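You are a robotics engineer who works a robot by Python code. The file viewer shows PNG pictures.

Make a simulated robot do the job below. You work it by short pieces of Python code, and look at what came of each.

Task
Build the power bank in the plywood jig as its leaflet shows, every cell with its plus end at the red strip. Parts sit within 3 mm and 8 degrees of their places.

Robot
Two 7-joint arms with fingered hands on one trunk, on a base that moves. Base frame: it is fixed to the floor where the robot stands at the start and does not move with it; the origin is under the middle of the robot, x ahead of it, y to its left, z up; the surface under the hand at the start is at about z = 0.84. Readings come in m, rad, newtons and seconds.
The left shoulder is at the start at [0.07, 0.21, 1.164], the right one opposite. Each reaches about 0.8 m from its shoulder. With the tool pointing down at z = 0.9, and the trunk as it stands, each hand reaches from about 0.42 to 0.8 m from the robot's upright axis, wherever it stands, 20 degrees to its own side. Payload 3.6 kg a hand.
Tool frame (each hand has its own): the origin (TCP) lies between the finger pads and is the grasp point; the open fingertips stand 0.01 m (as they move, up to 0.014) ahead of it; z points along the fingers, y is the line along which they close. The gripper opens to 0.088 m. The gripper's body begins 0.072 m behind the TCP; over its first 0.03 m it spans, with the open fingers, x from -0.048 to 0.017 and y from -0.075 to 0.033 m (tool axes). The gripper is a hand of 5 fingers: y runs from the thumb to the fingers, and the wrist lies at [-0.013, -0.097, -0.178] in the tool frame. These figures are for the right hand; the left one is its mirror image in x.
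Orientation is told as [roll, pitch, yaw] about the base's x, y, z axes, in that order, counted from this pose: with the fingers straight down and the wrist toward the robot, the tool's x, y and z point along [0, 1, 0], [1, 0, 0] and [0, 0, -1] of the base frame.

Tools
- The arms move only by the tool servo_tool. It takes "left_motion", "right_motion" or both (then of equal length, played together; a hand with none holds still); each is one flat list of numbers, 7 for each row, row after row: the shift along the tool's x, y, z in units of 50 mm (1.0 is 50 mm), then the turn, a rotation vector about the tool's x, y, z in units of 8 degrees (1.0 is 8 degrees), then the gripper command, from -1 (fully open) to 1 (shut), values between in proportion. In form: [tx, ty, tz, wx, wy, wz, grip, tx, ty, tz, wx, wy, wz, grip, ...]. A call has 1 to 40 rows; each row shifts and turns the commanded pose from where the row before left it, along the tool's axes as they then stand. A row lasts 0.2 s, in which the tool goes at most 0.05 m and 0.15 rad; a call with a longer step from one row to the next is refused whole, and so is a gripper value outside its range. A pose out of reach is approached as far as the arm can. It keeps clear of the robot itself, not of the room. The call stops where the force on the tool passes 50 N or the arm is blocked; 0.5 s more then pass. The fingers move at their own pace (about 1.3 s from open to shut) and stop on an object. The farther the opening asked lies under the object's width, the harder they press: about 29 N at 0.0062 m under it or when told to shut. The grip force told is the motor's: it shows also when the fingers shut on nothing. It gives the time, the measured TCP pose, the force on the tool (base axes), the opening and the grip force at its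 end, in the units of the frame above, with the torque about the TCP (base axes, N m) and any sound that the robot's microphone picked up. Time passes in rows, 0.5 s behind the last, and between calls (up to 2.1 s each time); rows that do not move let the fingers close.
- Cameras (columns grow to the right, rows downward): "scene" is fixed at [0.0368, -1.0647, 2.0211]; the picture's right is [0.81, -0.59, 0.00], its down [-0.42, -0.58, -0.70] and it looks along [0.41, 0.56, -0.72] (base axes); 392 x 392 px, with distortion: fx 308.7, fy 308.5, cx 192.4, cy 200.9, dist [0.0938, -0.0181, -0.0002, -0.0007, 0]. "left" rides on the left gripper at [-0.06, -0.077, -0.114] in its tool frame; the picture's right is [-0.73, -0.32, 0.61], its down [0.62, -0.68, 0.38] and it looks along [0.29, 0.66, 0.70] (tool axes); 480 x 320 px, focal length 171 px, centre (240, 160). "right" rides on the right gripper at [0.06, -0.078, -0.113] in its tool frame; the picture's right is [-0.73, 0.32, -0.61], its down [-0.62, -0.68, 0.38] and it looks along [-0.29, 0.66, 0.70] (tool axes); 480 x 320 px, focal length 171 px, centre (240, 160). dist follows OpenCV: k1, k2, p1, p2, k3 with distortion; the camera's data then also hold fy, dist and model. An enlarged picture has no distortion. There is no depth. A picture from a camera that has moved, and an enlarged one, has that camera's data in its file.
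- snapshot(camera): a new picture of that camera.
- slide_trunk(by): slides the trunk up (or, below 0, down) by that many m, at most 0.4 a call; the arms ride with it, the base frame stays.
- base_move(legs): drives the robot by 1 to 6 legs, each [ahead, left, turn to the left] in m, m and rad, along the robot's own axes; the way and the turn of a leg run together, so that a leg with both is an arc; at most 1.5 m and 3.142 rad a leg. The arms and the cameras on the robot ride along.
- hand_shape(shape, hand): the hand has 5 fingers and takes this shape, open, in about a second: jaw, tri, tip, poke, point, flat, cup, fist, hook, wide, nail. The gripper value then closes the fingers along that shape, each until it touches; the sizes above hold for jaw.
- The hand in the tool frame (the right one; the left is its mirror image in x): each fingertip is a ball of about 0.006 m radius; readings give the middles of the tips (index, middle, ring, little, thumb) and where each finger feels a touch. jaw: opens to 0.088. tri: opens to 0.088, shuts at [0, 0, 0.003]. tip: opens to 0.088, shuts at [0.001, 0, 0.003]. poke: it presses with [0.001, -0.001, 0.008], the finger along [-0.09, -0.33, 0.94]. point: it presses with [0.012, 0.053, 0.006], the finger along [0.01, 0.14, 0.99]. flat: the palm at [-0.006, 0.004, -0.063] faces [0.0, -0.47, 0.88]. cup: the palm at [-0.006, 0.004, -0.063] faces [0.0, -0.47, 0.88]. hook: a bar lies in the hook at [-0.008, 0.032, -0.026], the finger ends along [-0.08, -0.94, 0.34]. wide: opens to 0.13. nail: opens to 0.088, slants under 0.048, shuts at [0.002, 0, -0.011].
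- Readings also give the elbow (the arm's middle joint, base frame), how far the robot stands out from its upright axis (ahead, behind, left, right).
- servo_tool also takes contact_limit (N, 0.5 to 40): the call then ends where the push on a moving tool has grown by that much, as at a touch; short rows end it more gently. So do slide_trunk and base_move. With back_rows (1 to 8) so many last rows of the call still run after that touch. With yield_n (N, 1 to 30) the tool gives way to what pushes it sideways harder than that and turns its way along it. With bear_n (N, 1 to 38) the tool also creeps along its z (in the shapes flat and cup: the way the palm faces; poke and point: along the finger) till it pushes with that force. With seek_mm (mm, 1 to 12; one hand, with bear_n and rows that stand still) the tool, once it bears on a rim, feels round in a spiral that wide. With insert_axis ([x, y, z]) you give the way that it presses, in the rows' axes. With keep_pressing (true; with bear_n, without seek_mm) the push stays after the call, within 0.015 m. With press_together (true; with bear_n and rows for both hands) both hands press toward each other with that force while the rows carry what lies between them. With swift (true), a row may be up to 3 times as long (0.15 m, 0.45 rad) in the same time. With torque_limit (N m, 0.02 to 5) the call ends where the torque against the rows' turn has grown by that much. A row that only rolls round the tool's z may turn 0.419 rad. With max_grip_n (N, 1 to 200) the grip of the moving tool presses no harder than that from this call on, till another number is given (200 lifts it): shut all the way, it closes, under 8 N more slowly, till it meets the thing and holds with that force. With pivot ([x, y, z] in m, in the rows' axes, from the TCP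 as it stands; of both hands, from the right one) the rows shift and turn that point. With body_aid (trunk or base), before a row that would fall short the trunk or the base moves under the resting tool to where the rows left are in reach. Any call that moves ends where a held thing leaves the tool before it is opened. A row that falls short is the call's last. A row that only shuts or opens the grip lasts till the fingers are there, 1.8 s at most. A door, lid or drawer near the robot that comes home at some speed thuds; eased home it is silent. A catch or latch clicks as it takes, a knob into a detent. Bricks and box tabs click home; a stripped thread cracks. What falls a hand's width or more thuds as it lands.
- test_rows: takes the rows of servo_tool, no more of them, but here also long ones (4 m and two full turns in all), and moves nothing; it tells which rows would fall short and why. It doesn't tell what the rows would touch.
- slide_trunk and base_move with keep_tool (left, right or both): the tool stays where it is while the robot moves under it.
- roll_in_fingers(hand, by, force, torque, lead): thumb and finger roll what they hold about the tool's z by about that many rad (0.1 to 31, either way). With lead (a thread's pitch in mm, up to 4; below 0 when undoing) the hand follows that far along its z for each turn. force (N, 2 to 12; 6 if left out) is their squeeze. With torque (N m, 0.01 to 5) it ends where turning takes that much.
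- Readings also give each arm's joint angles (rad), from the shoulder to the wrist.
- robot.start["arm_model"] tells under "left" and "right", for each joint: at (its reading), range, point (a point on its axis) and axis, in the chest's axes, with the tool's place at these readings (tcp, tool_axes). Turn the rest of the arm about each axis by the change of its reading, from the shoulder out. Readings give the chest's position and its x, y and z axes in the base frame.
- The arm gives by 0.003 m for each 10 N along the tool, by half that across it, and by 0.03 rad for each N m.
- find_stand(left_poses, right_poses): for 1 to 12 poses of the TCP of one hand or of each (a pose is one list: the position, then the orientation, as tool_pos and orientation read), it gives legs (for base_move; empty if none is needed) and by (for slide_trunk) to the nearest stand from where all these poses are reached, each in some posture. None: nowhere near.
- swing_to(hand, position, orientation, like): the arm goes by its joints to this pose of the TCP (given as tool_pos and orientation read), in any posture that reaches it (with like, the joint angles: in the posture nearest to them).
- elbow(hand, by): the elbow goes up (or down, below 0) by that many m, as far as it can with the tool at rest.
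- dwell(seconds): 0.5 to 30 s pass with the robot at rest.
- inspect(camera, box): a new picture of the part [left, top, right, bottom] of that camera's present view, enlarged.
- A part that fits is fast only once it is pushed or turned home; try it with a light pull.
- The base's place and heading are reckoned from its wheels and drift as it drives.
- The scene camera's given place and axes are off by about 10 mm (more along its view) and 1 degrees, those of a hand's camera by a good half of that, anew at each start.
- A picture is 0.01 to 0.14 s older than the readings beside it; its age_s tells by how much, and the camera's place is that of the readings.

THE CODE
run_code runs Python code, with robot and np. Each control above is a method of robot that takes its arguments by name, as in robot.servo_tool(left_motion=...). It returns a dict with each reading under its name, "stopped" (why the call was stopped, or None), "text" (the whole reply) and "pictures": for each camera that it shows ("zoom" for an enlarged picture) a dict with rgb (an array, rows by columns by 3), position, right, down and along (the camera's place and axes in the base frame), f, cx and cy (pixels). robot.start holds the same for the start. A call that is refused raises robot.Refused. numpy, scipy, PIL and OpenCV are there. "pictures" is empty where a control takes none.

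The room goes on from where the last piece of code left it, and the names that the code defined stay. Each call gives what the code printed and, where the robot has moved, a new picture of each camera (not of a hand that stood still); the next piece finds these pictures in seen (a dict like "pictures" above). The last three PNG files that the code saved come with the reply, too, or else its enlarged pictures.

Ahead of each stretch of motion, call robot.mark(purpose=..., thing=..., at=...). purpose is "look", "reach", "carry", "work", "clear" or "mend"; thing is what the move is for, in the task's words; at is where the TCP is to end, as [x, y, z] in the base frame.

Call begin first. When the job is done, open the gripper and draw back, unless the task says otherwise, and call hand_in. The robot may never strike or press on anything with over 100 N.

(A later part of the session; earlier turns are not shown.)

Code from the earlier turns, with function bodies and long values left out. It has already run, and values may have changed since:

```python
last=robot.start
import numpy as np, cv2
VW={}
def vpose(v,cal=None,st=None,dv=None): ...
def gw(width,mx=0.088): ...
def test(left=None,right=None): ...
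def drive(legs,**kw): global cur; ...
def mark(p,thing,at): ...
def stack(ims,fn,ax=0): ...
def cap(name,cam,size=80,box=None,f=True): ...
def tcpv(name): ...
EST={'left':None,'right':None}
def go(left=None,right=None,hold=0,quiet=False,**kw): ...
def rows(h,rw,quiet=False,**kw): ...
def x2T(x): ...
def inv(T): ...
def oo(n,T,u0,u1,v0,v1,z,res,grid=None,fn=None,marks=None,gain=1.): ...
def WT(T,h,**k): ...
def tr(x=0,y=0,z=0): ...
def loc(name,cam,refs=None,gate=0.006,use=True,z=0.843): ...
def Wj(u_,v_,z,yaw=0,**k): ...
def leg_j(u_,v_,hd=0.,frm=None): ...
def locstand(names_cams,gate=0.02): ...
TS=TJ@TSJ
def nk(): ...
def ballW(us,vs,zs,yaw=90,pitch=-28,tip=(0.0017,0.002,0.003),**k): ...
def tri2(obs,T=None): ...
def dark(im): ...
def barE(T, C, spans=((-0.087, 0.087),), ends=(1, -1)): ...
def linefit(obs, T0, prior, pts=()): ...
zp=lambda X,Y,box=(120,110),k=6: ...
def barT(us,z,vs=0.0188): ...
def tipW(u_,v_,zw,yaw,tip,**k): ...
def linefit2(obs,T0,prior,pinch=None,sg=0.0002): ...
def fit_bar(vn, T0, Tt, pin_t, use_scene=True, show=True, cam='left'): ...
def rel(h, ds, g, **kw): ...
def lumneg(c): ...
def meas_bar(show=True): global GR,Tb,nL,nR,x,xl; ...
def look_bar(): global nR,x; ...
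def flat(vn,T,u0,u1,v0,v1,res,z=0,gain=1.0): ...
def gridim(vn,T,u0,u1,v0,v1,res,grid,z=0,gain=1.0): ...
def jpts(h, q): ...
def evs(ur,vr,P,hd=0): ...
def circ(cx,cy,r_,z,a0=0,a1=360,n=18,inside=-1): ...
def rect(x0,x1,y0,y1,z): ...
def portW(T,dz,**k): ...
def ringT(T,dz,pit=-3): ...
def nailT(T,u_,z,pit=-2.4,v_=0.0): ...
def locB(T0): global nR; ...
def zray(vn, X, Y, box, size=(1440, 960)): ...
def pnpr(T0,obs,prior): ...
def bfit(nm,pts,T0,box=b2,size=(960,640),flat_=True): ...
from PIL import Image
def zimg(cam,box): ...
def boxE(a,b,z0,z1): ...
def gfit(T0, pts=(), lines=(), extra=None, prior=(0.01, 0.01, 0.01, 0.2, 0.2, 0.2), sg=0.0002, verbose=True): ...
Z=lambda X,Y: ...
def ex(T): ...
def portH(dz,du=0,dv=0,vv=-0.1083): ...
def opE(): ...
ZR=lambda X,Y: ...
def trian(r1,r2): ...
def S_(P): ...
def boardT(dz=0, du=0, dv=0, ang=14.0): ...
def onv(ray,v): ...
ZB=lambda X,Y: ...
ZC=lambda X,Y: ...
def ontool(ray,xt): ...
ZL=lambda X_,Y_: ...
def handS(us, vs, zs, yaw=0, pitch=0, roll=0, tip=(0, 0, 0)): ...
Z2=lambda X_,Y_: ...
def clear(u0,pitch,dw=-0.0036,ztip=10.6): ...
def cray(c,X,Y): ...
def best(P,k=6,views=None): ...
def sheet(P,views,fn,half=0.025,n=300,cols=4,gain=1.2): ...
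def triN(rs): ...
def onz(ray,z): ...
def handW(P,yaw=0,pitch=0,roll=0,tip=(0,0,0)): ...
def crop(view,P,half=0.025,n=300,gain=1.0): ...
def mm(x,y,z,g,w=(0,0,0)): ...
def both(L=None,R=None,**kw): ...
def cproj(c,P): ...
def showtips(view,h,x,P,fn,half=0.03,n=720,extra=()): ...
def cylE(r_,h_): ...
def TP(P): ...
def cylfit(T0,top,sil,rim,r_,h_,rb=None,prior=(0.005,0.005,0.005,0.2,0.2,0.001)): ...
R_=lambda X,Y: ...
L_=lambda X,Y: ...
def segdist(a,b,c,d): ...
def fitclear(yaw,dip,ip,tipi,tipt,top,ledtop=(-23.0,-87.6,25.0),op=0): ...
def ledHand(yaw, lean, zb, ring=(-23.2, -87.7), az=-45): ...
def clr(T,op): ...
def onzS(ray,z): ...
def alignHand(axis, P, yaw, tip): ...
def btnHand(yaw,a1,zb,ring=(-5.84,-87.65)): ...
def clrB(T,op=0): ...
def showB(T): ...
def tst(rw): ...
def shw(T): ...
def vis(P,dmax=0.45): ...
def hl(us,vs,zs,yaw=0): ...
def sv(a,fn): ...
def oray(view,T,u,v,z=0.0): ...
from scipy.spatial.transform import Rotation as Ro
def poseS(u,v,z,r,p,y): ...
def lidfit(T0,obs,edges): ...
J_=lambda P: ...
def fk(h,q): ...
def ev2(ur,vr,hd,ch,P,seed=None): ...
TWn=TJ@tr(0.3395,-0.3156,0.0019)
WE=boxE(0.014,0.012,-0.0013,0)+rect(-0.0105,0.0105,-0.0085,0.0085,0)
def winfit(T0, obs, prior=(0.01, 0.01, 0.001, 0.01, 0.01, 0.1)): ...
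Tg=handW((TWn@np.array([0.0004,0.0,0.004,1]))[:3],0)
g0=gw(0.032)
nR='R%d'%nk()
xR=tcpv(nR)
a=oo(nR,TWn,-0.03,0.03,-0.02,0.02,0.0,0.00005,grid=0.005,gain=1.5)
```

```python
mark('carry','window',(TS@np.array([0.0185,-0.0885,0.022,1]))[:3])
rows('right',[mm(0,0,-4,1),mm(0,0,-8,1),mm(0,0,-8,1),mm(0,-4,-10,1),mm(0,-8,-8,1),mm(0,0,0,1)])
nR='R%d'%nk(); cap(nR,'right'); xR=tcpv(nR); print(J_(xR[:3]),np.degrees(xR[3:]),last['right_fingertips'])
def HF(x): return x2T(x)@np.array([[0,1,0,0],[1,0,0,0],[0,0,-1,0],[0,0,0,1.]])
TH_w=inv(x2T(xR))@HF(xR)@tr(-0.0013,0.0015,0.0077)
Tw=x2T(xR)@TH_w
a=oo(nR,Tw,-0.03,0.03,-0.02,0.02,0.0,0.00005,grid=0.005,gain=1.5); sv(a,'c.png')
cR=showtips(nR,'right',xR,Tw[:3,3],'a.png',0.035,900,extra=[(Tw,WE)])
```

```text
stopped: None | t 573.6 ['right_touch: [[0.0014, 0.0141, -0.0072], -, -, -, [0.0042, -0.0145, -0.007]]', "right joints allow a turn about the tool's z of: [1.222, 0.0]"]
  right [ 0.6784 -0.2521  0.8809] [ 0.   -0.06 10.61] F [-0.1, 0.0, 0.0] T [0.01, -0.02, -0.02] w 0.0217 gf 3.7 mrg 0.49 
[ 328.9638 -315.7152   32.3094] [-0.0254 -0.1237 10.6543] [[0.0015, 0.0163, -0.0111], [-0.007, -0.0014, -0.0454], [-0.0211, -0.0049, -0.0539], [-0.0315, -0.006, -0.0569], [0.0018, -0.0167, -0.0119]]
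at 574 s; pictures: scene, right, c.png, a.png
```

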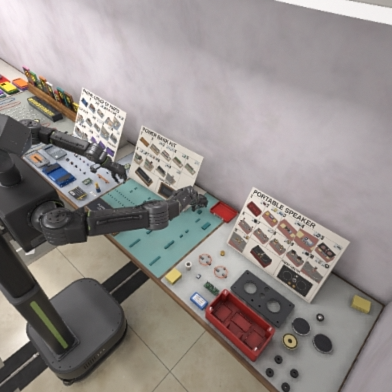

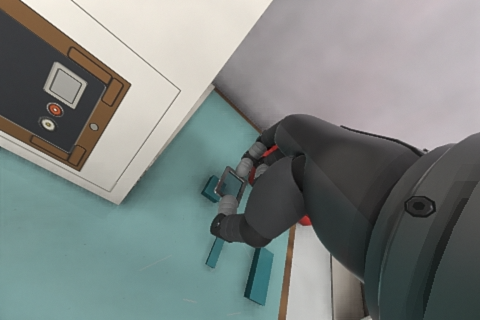

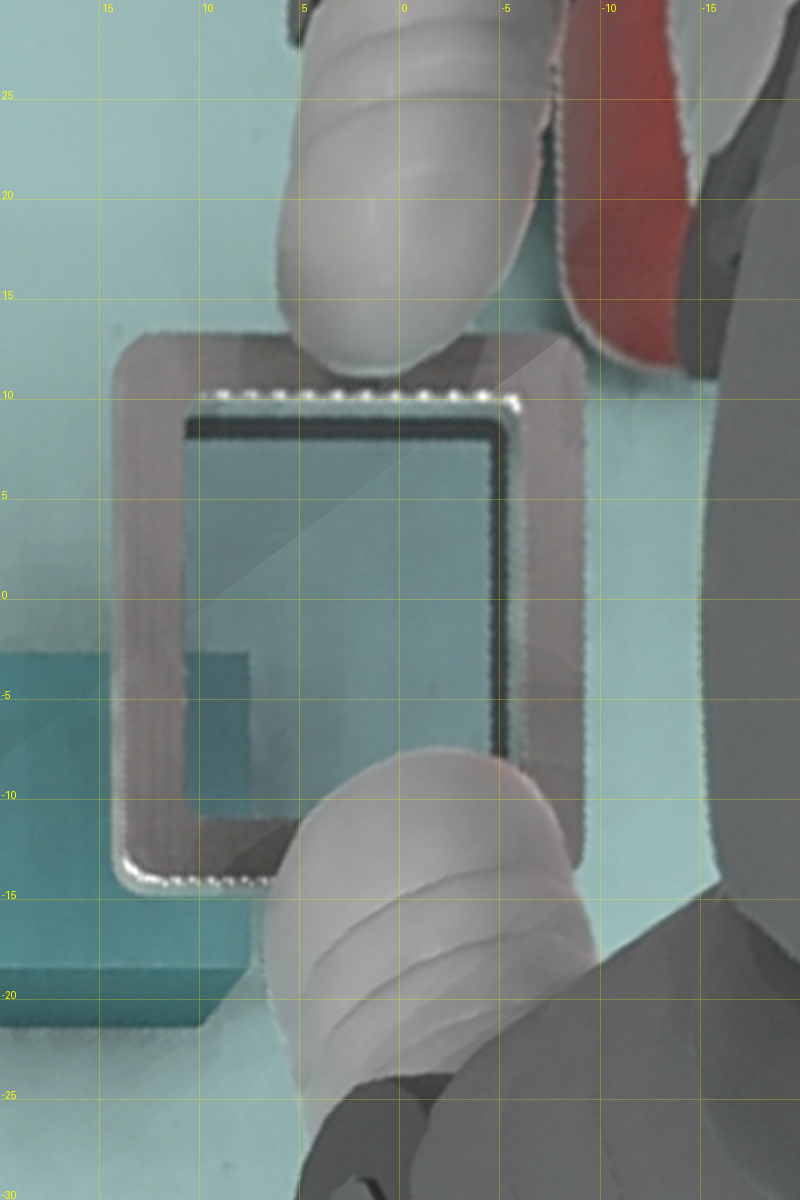

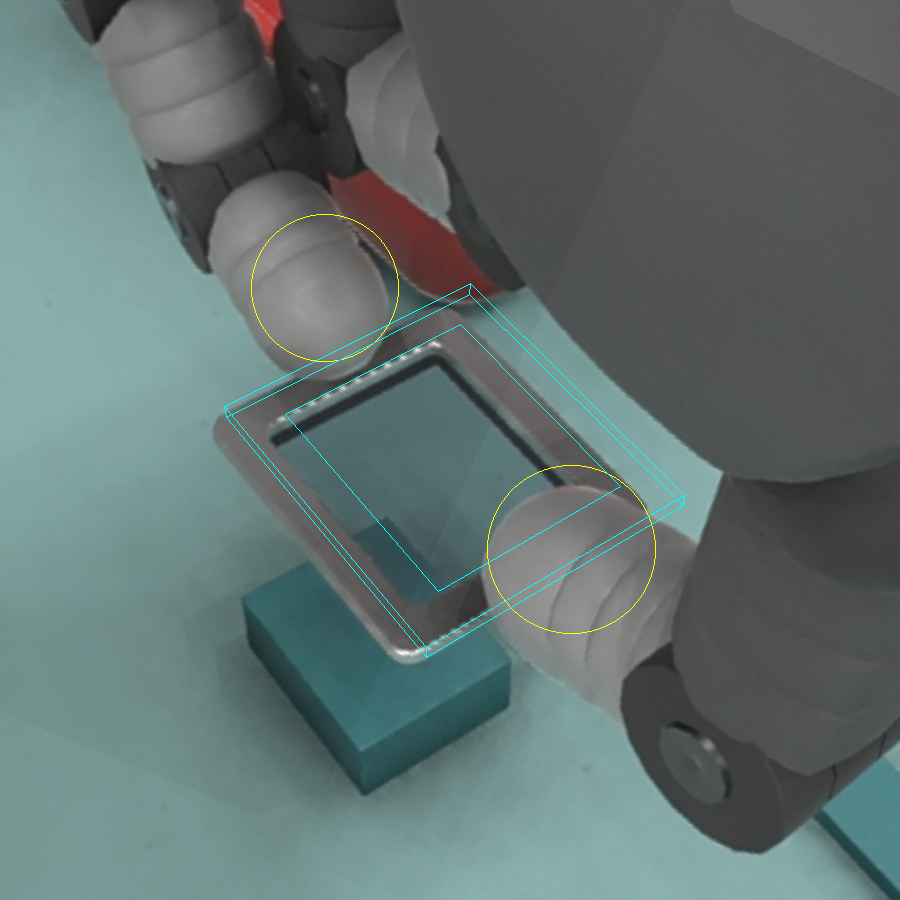

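```python
def wedges(vn,T0,E):
    a,b,ai,bi=0.014,0.01195,0.0105,0.0086
    L={'far':((a,-b,0),(a,b,0)),'right':((-a,-b,0),(a,-b,0)),'inear':((-ai,-bi,0),(-ai,bi,0)),'ileft':((-ai,bi,0),(ai,bi,0)),
       'near':((-a,-b,-0.0011),(-a,b,-0.0011)),'left':((-a,b,-0.0011),(a,b,-0.0011))}
    return [(oray(vn,T0,*q),)+L[k] for k,q in E]
ln=wedges(nR,Tw,[('far',(13.35,10)),('far',(13.3,-6)),('right',(9,-9.25)),('right',(-10,-9.25)),('inear',(-10.95,8)),('ileft',(7,10.65)),('ileft',(-8,10.7)),('near',(-14.85,9)),('left',(9,14.4)),('left',(-11,14.45))])
Tw=gfit(Tw,[],ln,prior=(0.01,0.01,0.003,0.02,0.02,0.1))
TH_w=inv(x2T(xR))@Tw; M=inv(HF(xR))@Tw; print(np.round(M[:3,3]*1e3,2),np.round(Ro.from_matrix(M[:3,:3]).as_euler('xyz',degrees=True),2))
drive([leg_j(-0.475,-0.0075,0)])
nR='R%d'%nk(); locstand([(nR,'right'),('L62','left')])
xR=tcpv(nR); xL=tcpv('L62'); print(J_(xR[:3]),np.degrees(xR[3:]),J_(xL[:3]))
EST['right']=xR.copy()
def hw(us,vs,zs,yaw=0):
    return handS(us,vs,zs,yaw,0,0,tip=tuple(TH_w[:3,3]))
uvR=J_(xR[:3])*1e-3
Q=[Wj(uvR[0]-0.05,uvR[1]+0.06,0.895,0,g=1,v=0.025,b=0.03),Wj(0.035,-0.11,0.895,0,g=1,v=0.032,b=0.012),WT(hw(0.0188,-0.0883,0.040),'right',g=1,v=0.01)]
r=test(right=Q)
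```

```text
pt res [] line res [ 0.02  0.04 -0.08 -0.04 -0.08  0.09  0.05  0.03  0.01 -0.03] extra []
 sd [0.66 0.42 0.95 0.86 0.72 0.54]
[-0.4   2.86  5.58] [ 0.49 -0.47  0.14]
stopped: None | t 575.6 ['right_touch: [[0.0009, 0.0136, -0.0066], -, -, -, [0.004, -0.0136, -0.0066]]']
  left [0.3126 0.0566 0.9455] [  0.4  -0.8 -38.9] F [0.8, -1.4, 0.2] T [-0.03, -0.01, 0.02] w 0.0121 gf 0.0 mrg 0.58 
  right [ 0.558  -0.2699  0.8809] [ 0.06 -0.06 10.78] F [0.5, -0.3, -0.2] T [0.03, 0.02, 0.0] w 0.0217 gf 3.9 mrg 0.49 
R150 (8, 19)
L62 (120, 1434)
stand [ -6.4   9.6 -49.8] [array([ 0.8,  0.3,  0.2,  0.1, -0.2, -0.8]), array([-0.8, -0.3,  0.6,  0.1,  0.2, -1.9])] base in jig [-0.4751 -0.0041] 0.2
[ 204.7044 -313.979    32.1484] [-0.0084 -0.1396 10.6269] [22.867  53.1812 96.0398]
rows 14 every row is in reach
right fingertips at the last pose, as now bent (base frame): [[0.355, -0.065, 0.89], [0.339, -0.077, 0.925], [0.339, -0.092, 0.932], [0.341, -0.102, 0.936], [0.322, -0.072, 0.891]]
at 576 s; pictures: scene, right, left, 6318_zoom.png, 6319_zoom.png, 6320_zoom.png
```

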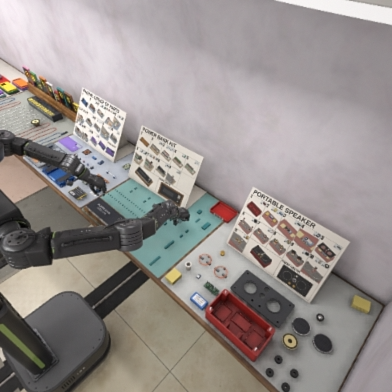

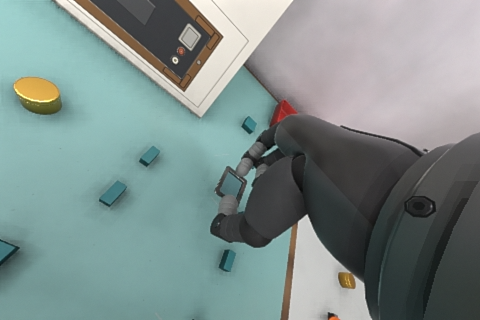

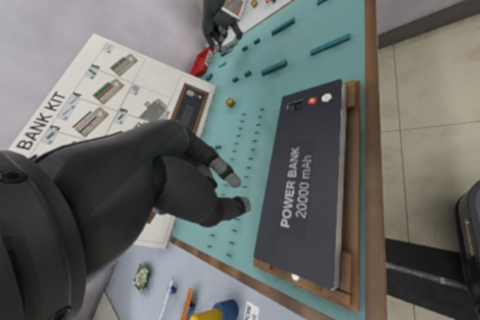

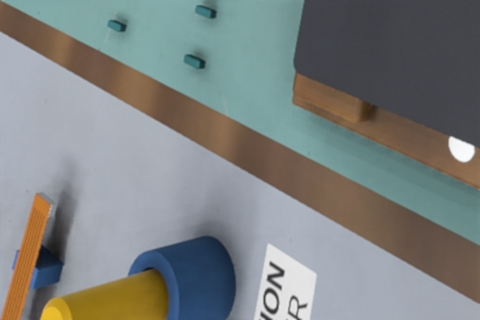

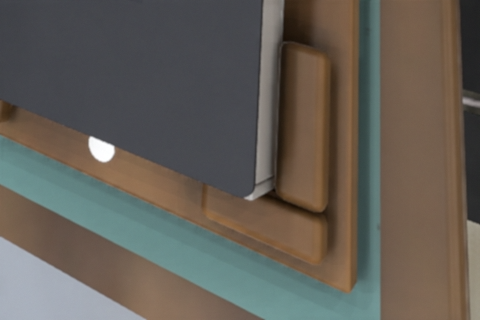

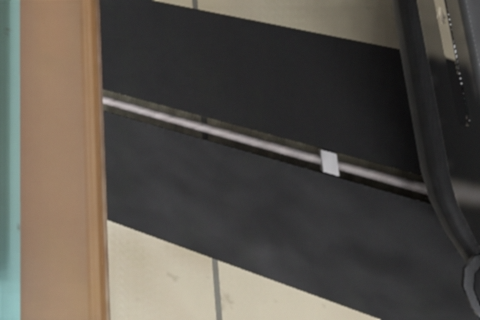

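```python
go(right=Q,hold=2,contact_limit=None) if False else go(right=Q,hold=2)
nR='R%d'%nk(); xR=loc(nR,'right'); xL=loc('L63','left'); L_n='L63'
Tw=x2T(xR)@TH_w; shw(Tw); print(last['right_joint angles'])
Tlid=poseS(0,0,24.8,0,0,0)
stack([oo(n_,Tw,-0.03,0.03,-0.02,0.02,0.0,0.00007,grid=0.005,gain=1.5) for n_ in (nR,L_n)],'a.png',1)
stack([oo(n_,Tlid,-0.045,0.045,-0.118,-0.06,0.0,0.0001,grid=0.005,gain=1.8) for n_ in (nR,L_n)],'b.png',1)
cLf=showtips(L_n,'left',xL,(Tw@np.array([0,0,-0.004,1]))[:3],'c.png',0.04,900,extra=[(Tw,WE)])
```

```text
stopped: None | t 579.7 ['right_mean force: [0.02, -0.02, -0.06]', 'right_touch: [[0.0, 0.0123, -0.0064], -, -, -, [0.0039, -0.0139, -0.0062]]', "right joints allow a turn about the tool's z of: [1.396, -1.047]"]
  right [ 0.3338 -0.0866  0.8793] [-0.17 -0.34 10.5 ] F [-1.2, -0.4, -0.2] T [0.0, -0.03, -0.01] w 0.0206 gf 4.1 mrg 0.15 
  err mm/deg right [-0.31  0.24 -2.68 -0.17 -0.34  0.03]
R151 tracks (81, 1778) dv [ 0.6   1.04 -0.25  0.82  2.77  1.15]
  view-cmd mm/deg [-0.04  0.23 -3.78 -0.13 -0.3  -0.01]  view-read [ 0.27 -0.02 -1.1   0.04  0.05 -0.04]
L63 tracks (159, 1863) dv [-0.03  1.38  1.43 -0.09  0.49 -0.7 ]
  view-cmd mm/deg [ 0.45  1.03  0.77  0.03 -0.01 -0.1 ]  view-read [ 0.45  1.03  0.77  0.03 -0.01 -0.1 ]
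shell mm [ 18.8  -88.06  36.21] rpy [ 0.36 -1.13  0.14]
[1.405, 0.476, -1.981, 1.904, 0.553, -1.26, 1.766]
at 580 s; pictures: scene, right, a.png, b.png, c.png
```

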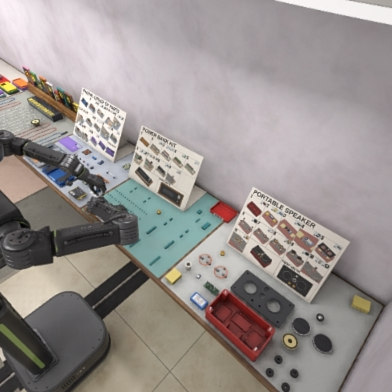

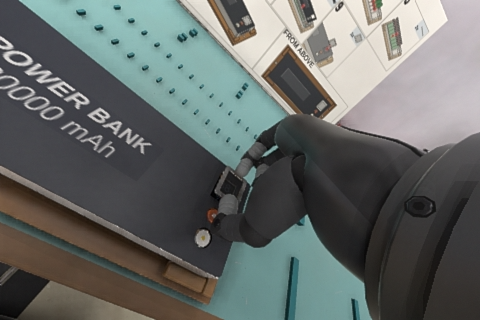

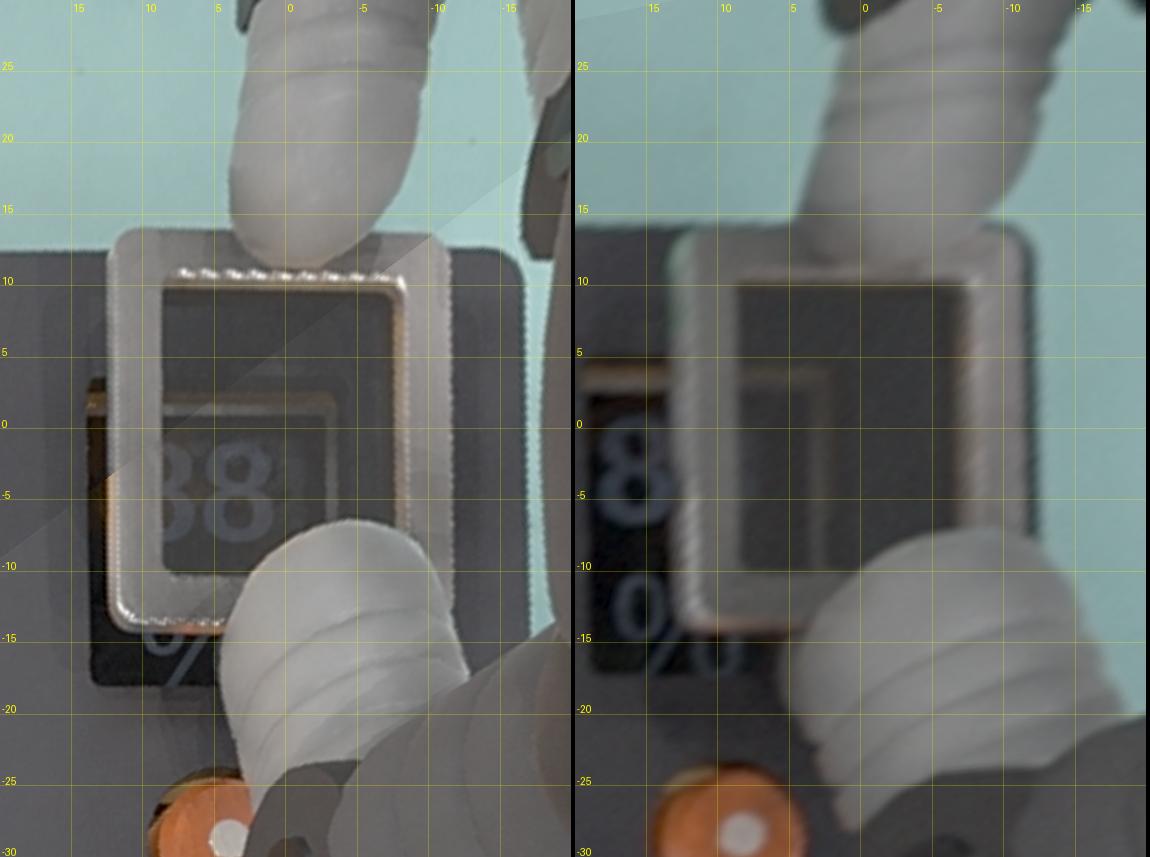

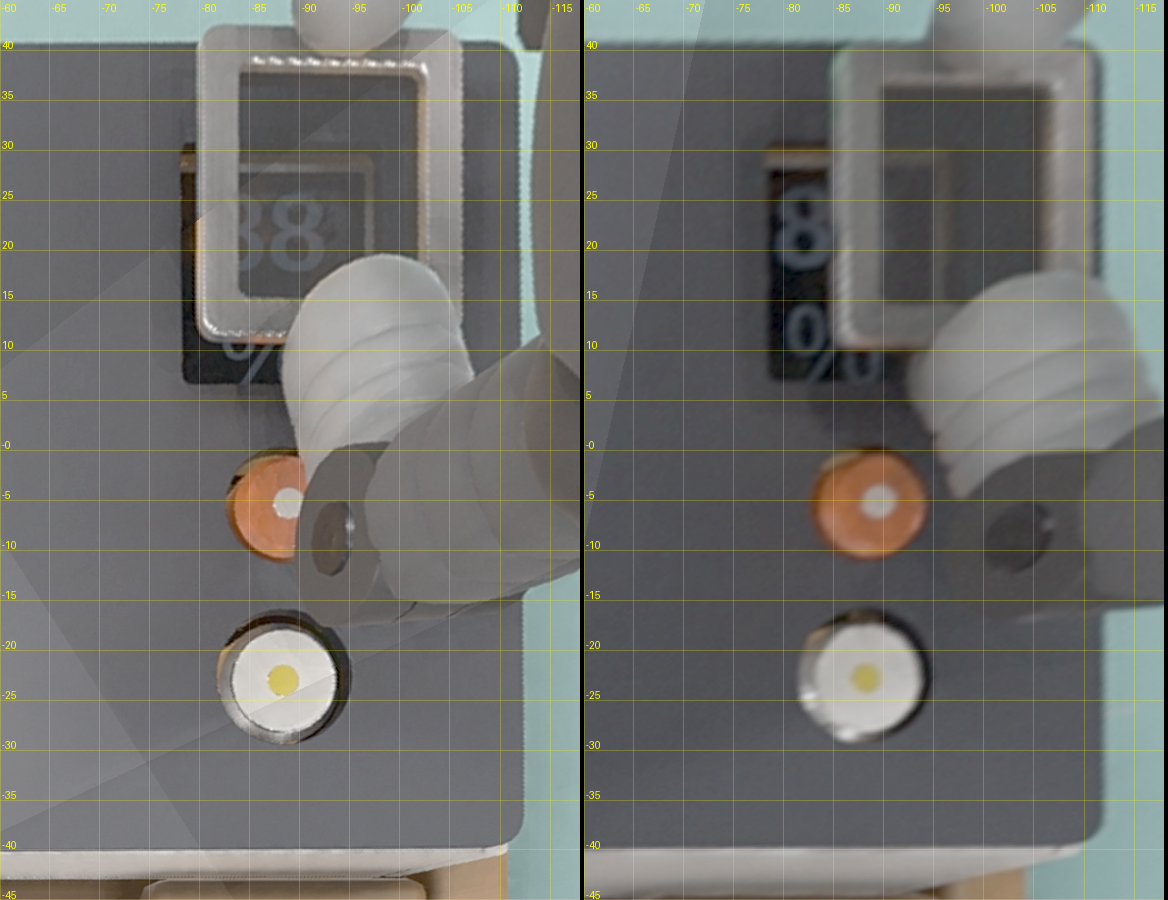

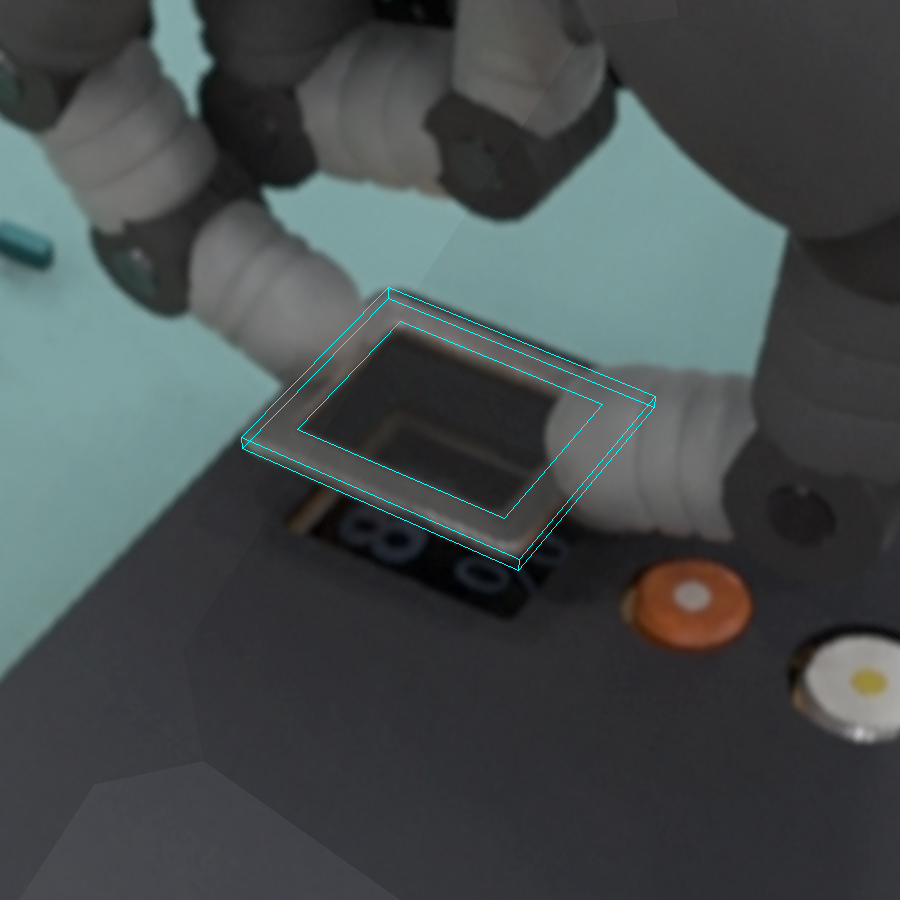

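```python
p,e=triN([oray(nR,Tlid,-9,-93.2),oray(L_n,Tlid,-8.7,-103.3)]); print('knuckle pin',S_(p),e)
ln=wedges(nR,Tw,[('far',(13.85,8)),('far',(13.75,-8)),('right',(9,-11.5)),('right',(-9,-11.65)),('inear',(-10.3,6)),('ileft',(7,8.6)),('ileft',(-8,8.6)),('near',(-14.4,8)),('left',(9,12.45)),('left',(-10,12.4))])
ln+=wedges(L_n,Tw,[('inear',(-10.1,5)),('ileft',(7,8.8)),('ileft',(-7,8.7)),('near',(-14.2,6)),('left',(9,13.3)),('left',(-9,13.0))])
Tw2=gfit(Tw,[],ln,prior=(0.01,0.01,0.003,0.03,0.03,0.1)); shw(Tw2)
X=x2T(xR); print([np.round(S_((X@np.r_[t,1])[:3]),1).tolist() for t in last['right_fingertips']], S_(xR[:3]))
im,cc=crop(L_n,p,0.03,800,3.0); Image.fromarray(im).save('a.png')
print(cproj(cc,p))
```

```text
knuckle pin [-16.84 -83.77  45.04] [0.15 0.15]
pt res [] line res [-0.07  0.01 -0.06 -0.05 -0.04  0.09  0.01 -0.08 -0.02 -0.05  0.13  0.1   0.04  0.04 -0.06  0.01] extra []
 sd [0.24 0.21 0.35 0.69 0.61 0.52]
shell mm [ 19.21 -88.14  35.71] rpy [ 1.25 -0.35  0.13]
[[35.1, -88.2, 42.1], [17.3, -97.8, 76.0], [13.7, -111.9, 84.5], [12.6, -122.3, 87.5], [2.4, -89.1, 42.3]] [ 19.26 -90.93  30.64]
(array([400., 400.]), np.float64(13333.333333333334))
at 580 s; pictures: a.png
```

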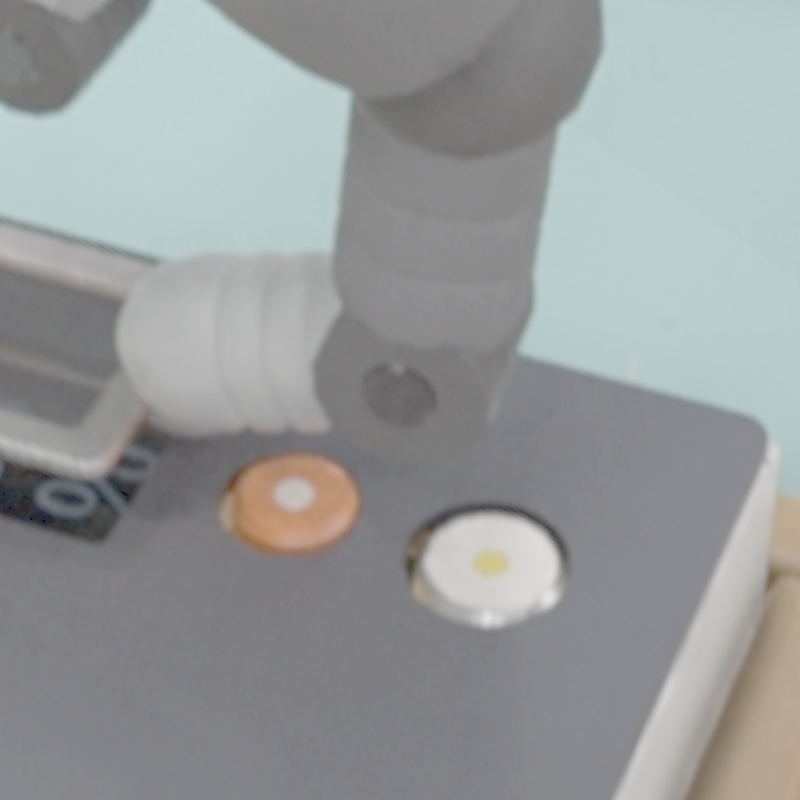

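```python
Tw=Tw2; TH_w=inv(x2T(xR))@Tw
EST['right']=None
rel('right',[(-0.4,0,-3.5),(0,0,-2.5),(0,0,-1.3)],1,contact_limit=2.5)
nR='R%d'%nk(); xR=loc(nR,'right'); xL=loc('L64','left'); L_n='L64'
Tw=x2T(xR)@TH_w; shw(Tw)
stack([oo(n_,Tw,-0.03,0.022,-0.02,0.02,0.0,0.00006,grid=0.005,gain=1.6) for n_ in (nR,L_n)],'a.png',1)
stack([oo(n_,Tlid,-0.032,0.045,-0.116,-0.07,0.0,0.00007,grid=0.005,gain=2.2) for n_ in (nR,L_n)],'b.png',1)
```

```text
stopped: None | t 580.7 ['right_touch: [[0.0, 0.0132, -0.0061], -, -, -, [0.0035, -0.0145, -0.0058]]', "right joints allow a turn about the tool's z of: [1.396, -1.047]"]
  right [ 0.3342 -0.0847  0.8715] [-0.17 -0.34 10.5 ] F [-0.3, -0.7, -0.2] T [-0.01, 0.0, -0.02] w 0.0206 gf 4.1 mrg 0.16 
R152 tracks (107, 1819) dv [ 1.05  0.93 -1.19  0.89  3.28  0.04]
  view-cmd mm/deg [ 0.5  -0.63  0.27  0.02  0.01 -0.03]  view-read [ 0.5  -0.63  0.27  0.02  0.01 -0.03]
L64 tracks (149, 1940) dv [ 0.01  1.35  1.4  -0.03  0.53 -0.72]
  view-cmd mm/deg [ 0.39  1.01  0.75  0.03 -0.01 -0.1 ]  view-read [ 0.39  1.01  0.75  0.03 -0.01 -0.1 ]
shell mm [ 20.19 -87.02  29.28] rpy [ 1.23 -0.38  0.15]
at 581 s; pictures: scene, right, a.png, b.png
```

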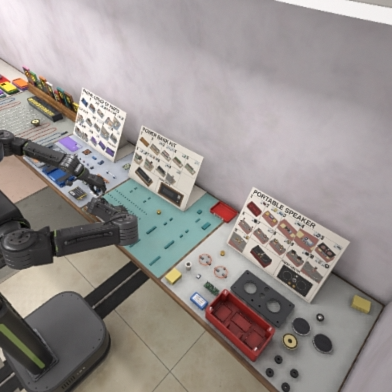

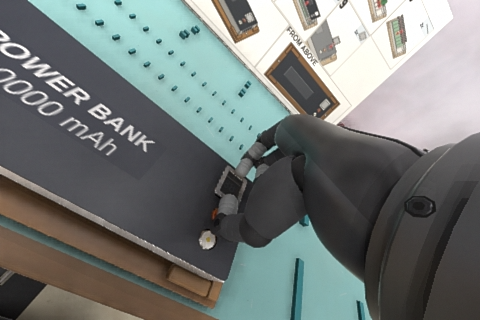

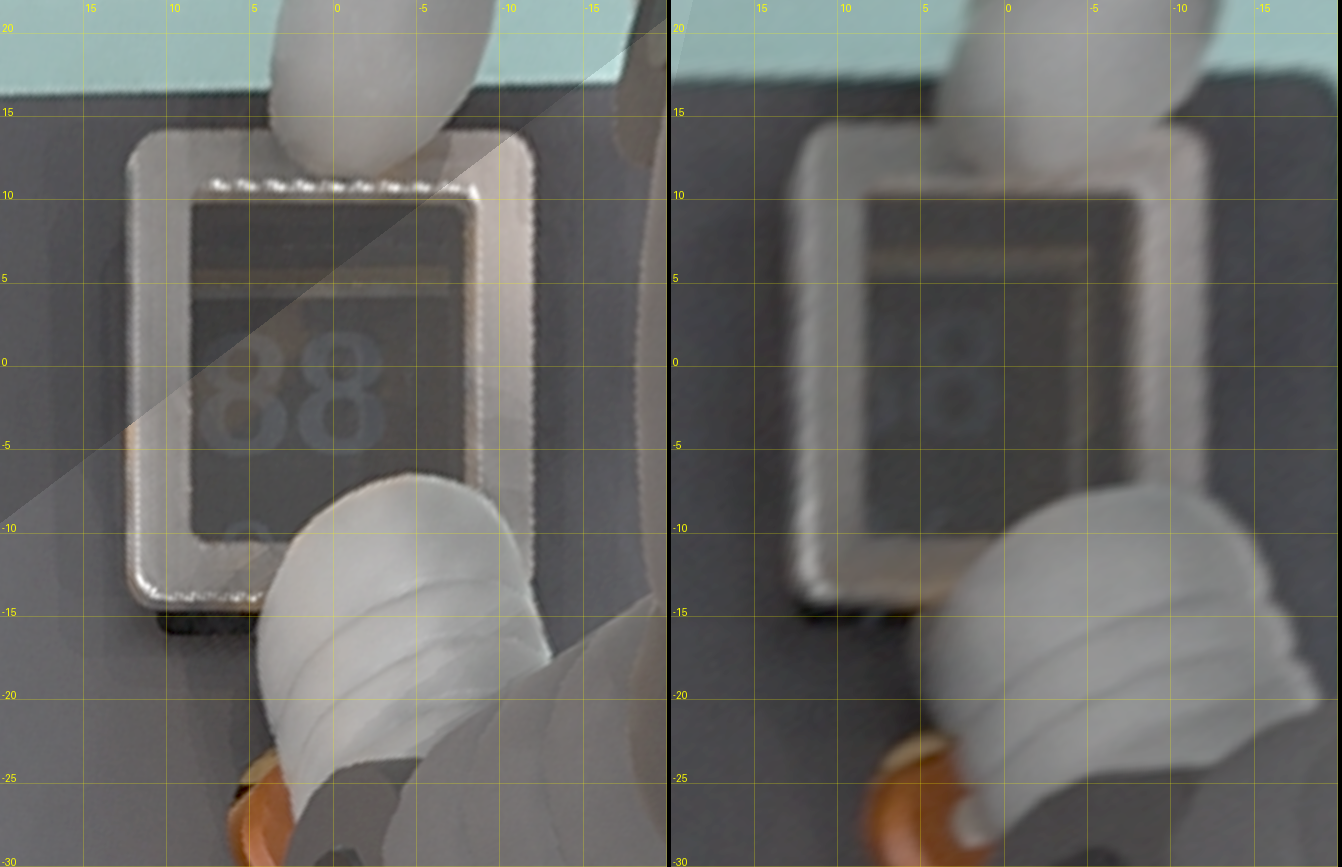

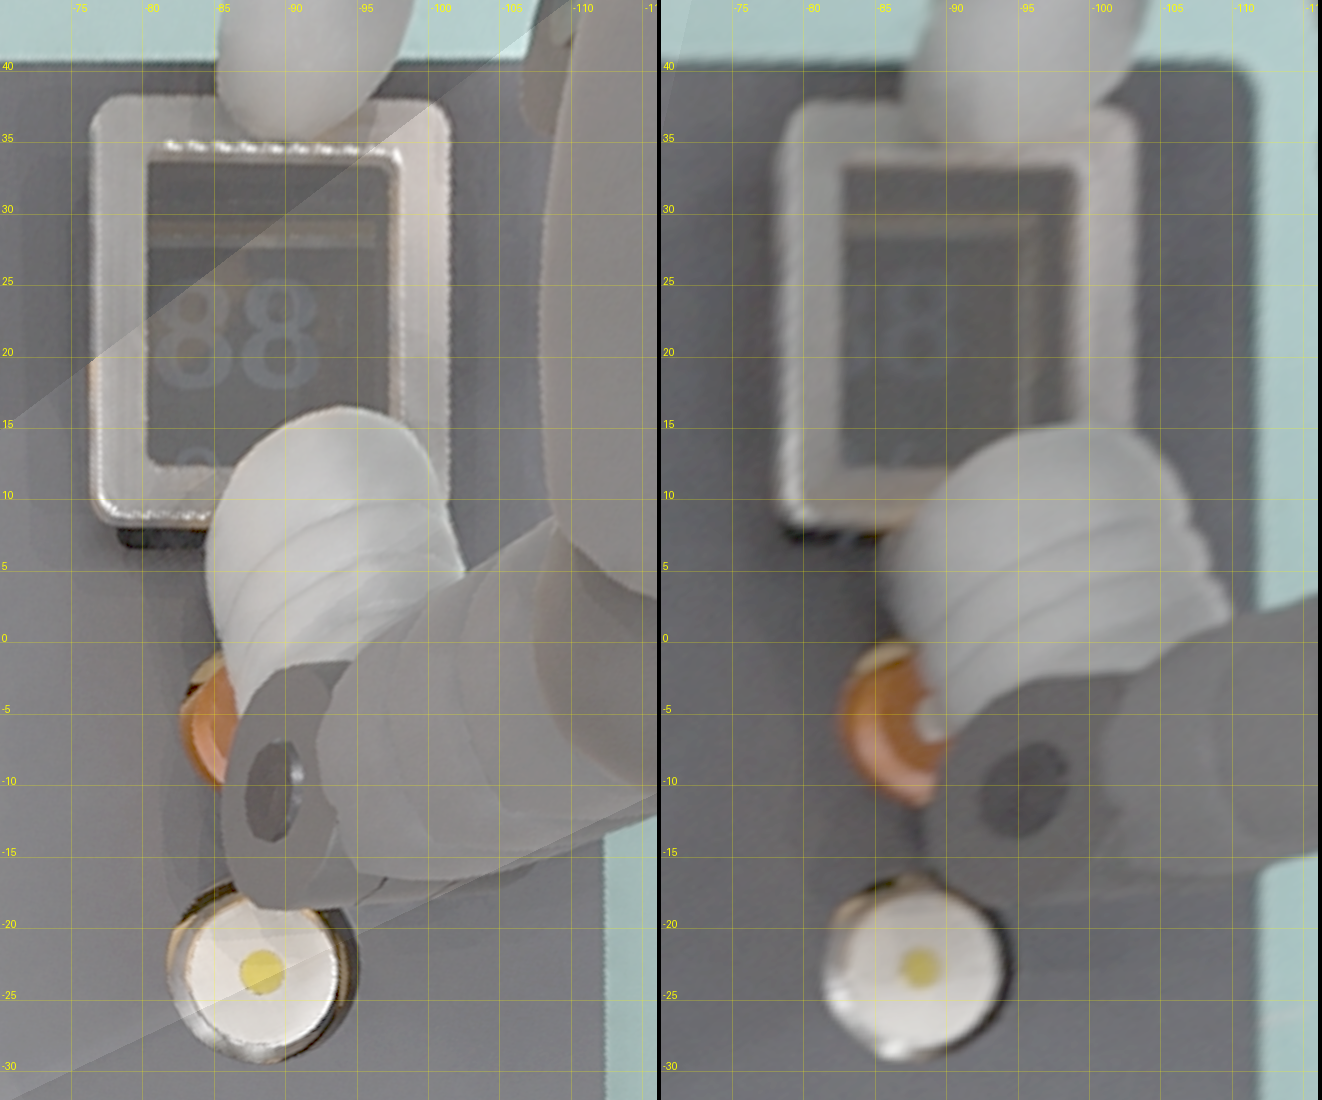

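```python
rel('right',[(-1.2,-0.9,-0.4),(0,0,-1.0)],1,contact_limit=2.5)
nR='R%d'%nk(); xR=loc(nR,'right'); xL=loc('L65','left'); L_n='L65'
Tw=x2T(xR)@TH_w; shw(Tw)
stack([oo(n_,Tw,-0.03,0.022,-0.02,0.02,0.0,0.00006,grid=0.005,gain=1.6) for n_ in (nR,L_n)],'a.png',1)
stack([oo(n_,Tlid,-0.032,0.045,-0.116,-0.07,0.0,0.00007,grid=0.005,gain=2.2) for n_ in (nR,L_n)],'b.png',1)
```

```text
stopped: None | t 581.5 ['right_touch: [[0.0009, 0.0133, -0.0055], -, -, -, [0.0044, -0.0144, -0.0057]]', "right joints allow a turn about the tool's z of: [1.396, -1.047]"]
  right [ 0.3344 -0.087   0.8716] [-0.17 -0.46 10.5 ] F [-0.2, 0.8, 1.0] T [0.04, -0.02, -0.02] w 0.0211 gf 3.9 mrg 0.16 
R153 tracks (112, 1963) dv [ 0.31 -1.04 -1.11  0.15  1.81  0.66]
  view-cmd mm/deg [-0.79  0.7  -1.25  0.02  0.08 -0.03]  view-read [-0.79  0.7  -1.25  0.02  0.08 -0.03]
L65 tracks (188, 2138) dv [ 0.05  1.31  1.23 -0.05 -0.06 -0.44]
  view-cmd mm/deg [ 0.44  0.97  0.71  0.05 -0.04 -0.09]  view-read [ 0.44  0.97  0.71  0.05 -0.04 -0.09]
shell mm [ 18.93 -87.79  27.86] rpy [ 1.23 -0.43  0.14]
at 581 s; pictures: scene, a.png, b.png
```

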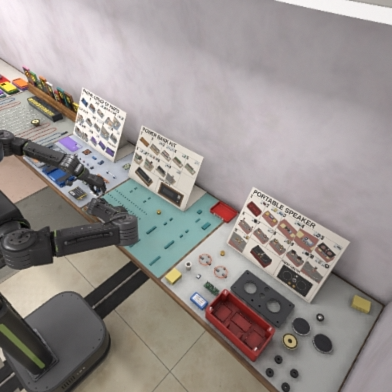

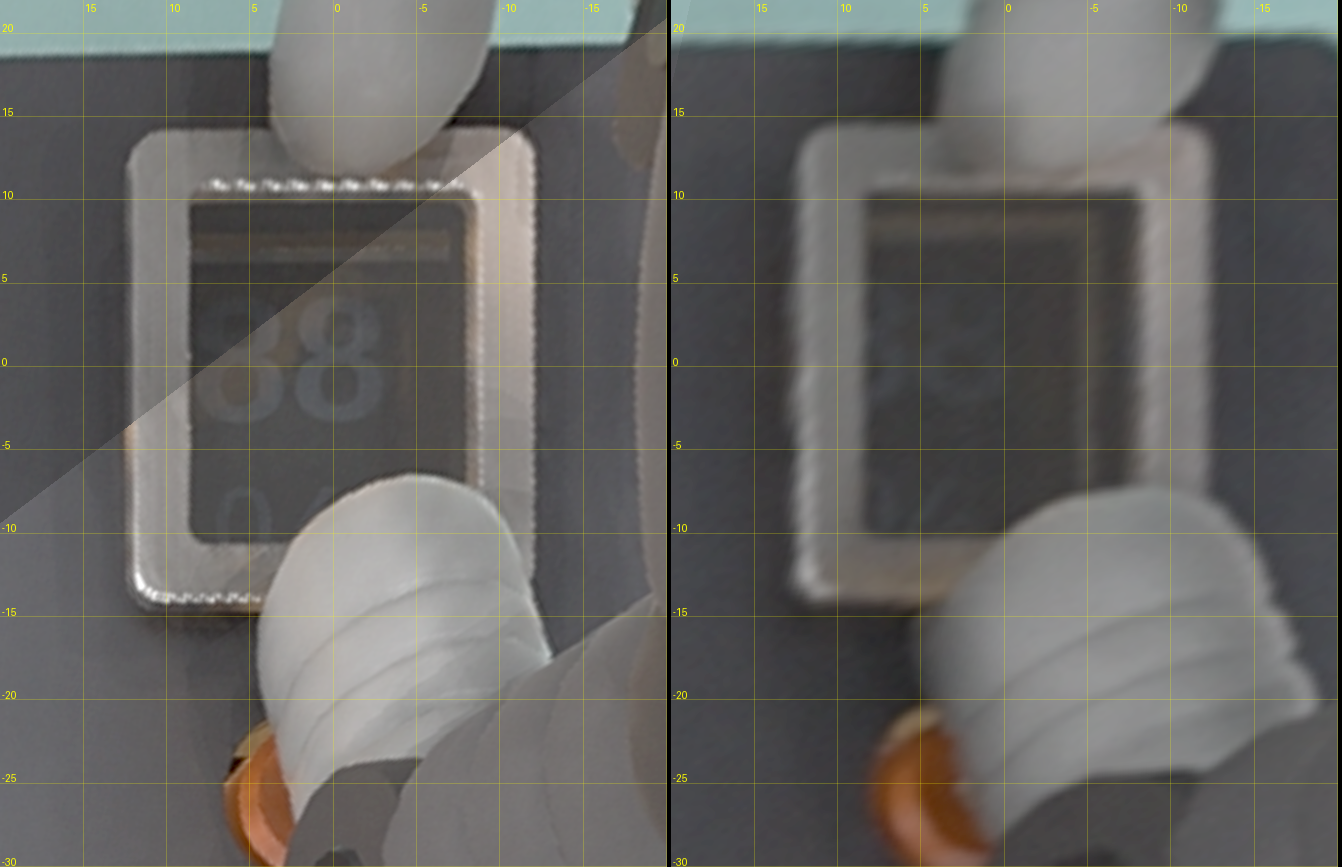

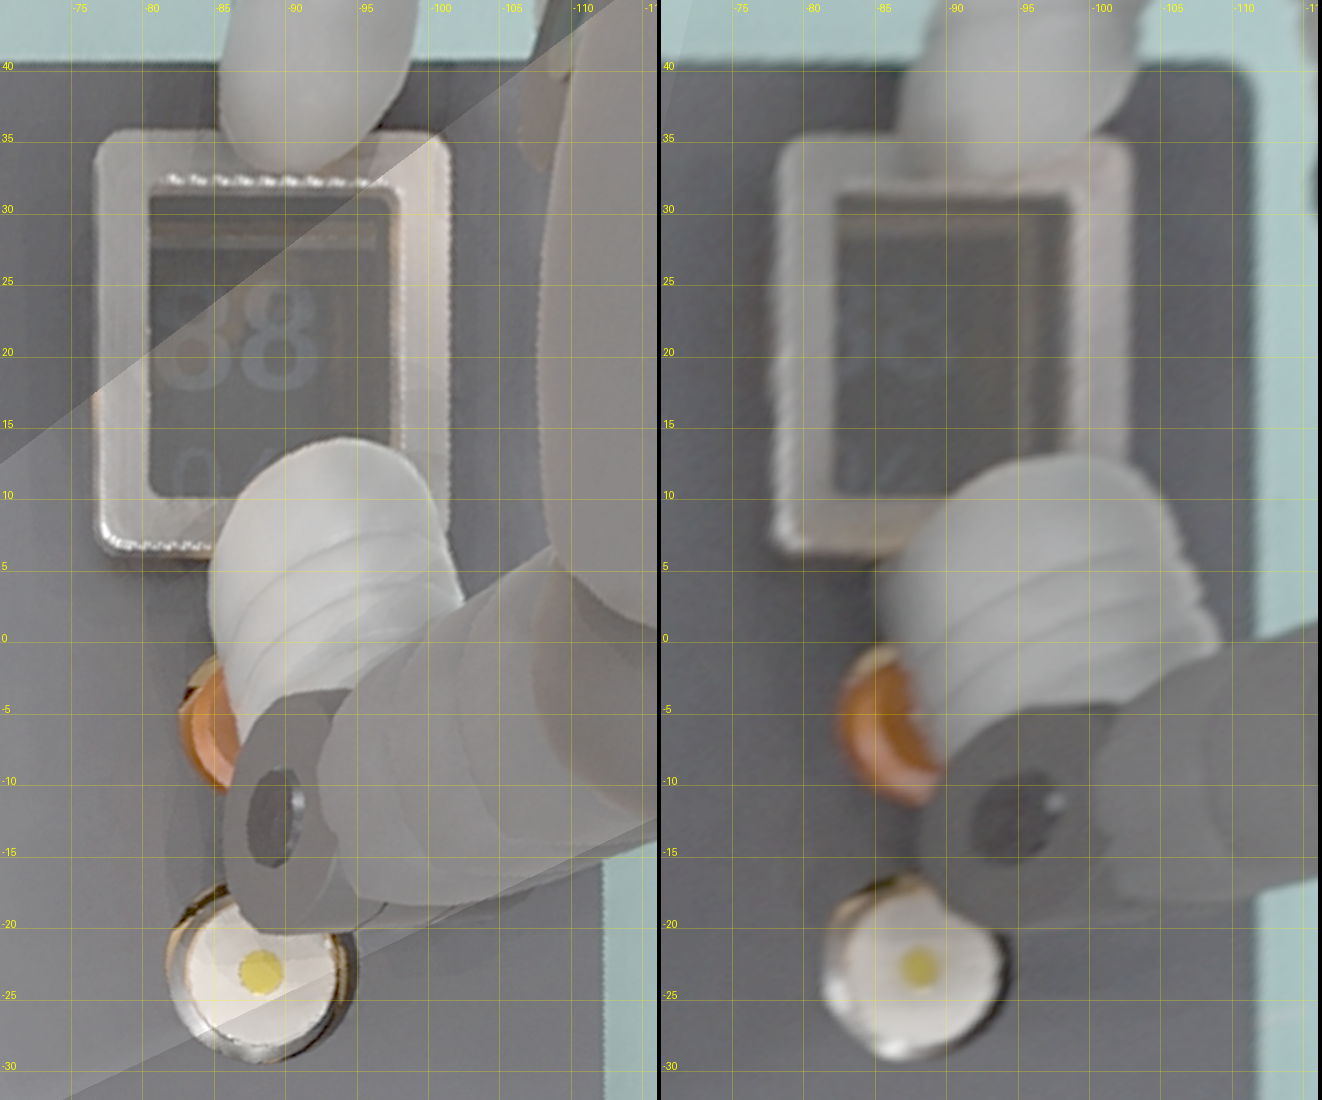

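```python
rel('right',[(-0.15,-0.2,-0.7),(0,0,-0.7)],1,contact_limit=2.5)
nR='R%d'%nk(); xR=loc(nR,'right'); xL=loc('L66','left'); L_n='L66'
Tw=x2T(xR)@TH_w; shw(Tw)
stack([oo(n_,Tw,-0.03,0.022,-0.02,0.02,0.0,0.00006,grid=0.005,gain=1.6) for n_ in (nR,L_n)],'a.png',1)
stack([oo(n_,Tlid,-0.032,0.045,-0.116,-0.07,0.0,0.00007,grid=0.005,gain=2.2) for n_ in (nR,L_n)],'b.png',1)
```

```text
stopped: None | t 582.0 ['right_touch: [[0.001, 0.0136, -0.0055], -, -, -, [0.0026, -0.0147, -0.0069]]', "right joints allow a turn about the tool's z of: [1.396, -1.047]"]
  right [ 0.3332 -0.0863  0.87  ] [-0.17 -0.34 10.5 ] F [1.3, 0.0, 2.3] T [0.01, 0.08, 0.02] w 0.0211 gf 3.8 mrg 0.16 
R154 tracks (108, 1963) dv [-0.28  0.57 -0.75 -0.17  2.35 -1.63]
  view-cmd mm/deg [ 0.11 -0.19 -0.35  0.03  0.03 -0.03]  view-read [ 0.11 -0.19 -0.35  0.03  0.03 -0.03]
L66 tracks (206, 2344) dv [ 0.01  1.37  1.43 -0.24  0.37 -0.61]
  view-cmd mm/deg [ 0.48  1.02  0.8   0.03 -0.02 -0.1 ]  view-read [ 0.48  1.02  0.8   0.03 -0.02 -0.1 ]
shell mm [ 18.54 -87.95  27.15] rpy [ 1.24 -0.37  0.15]
at 582 s; pictures: scene, a.png, b.png
```

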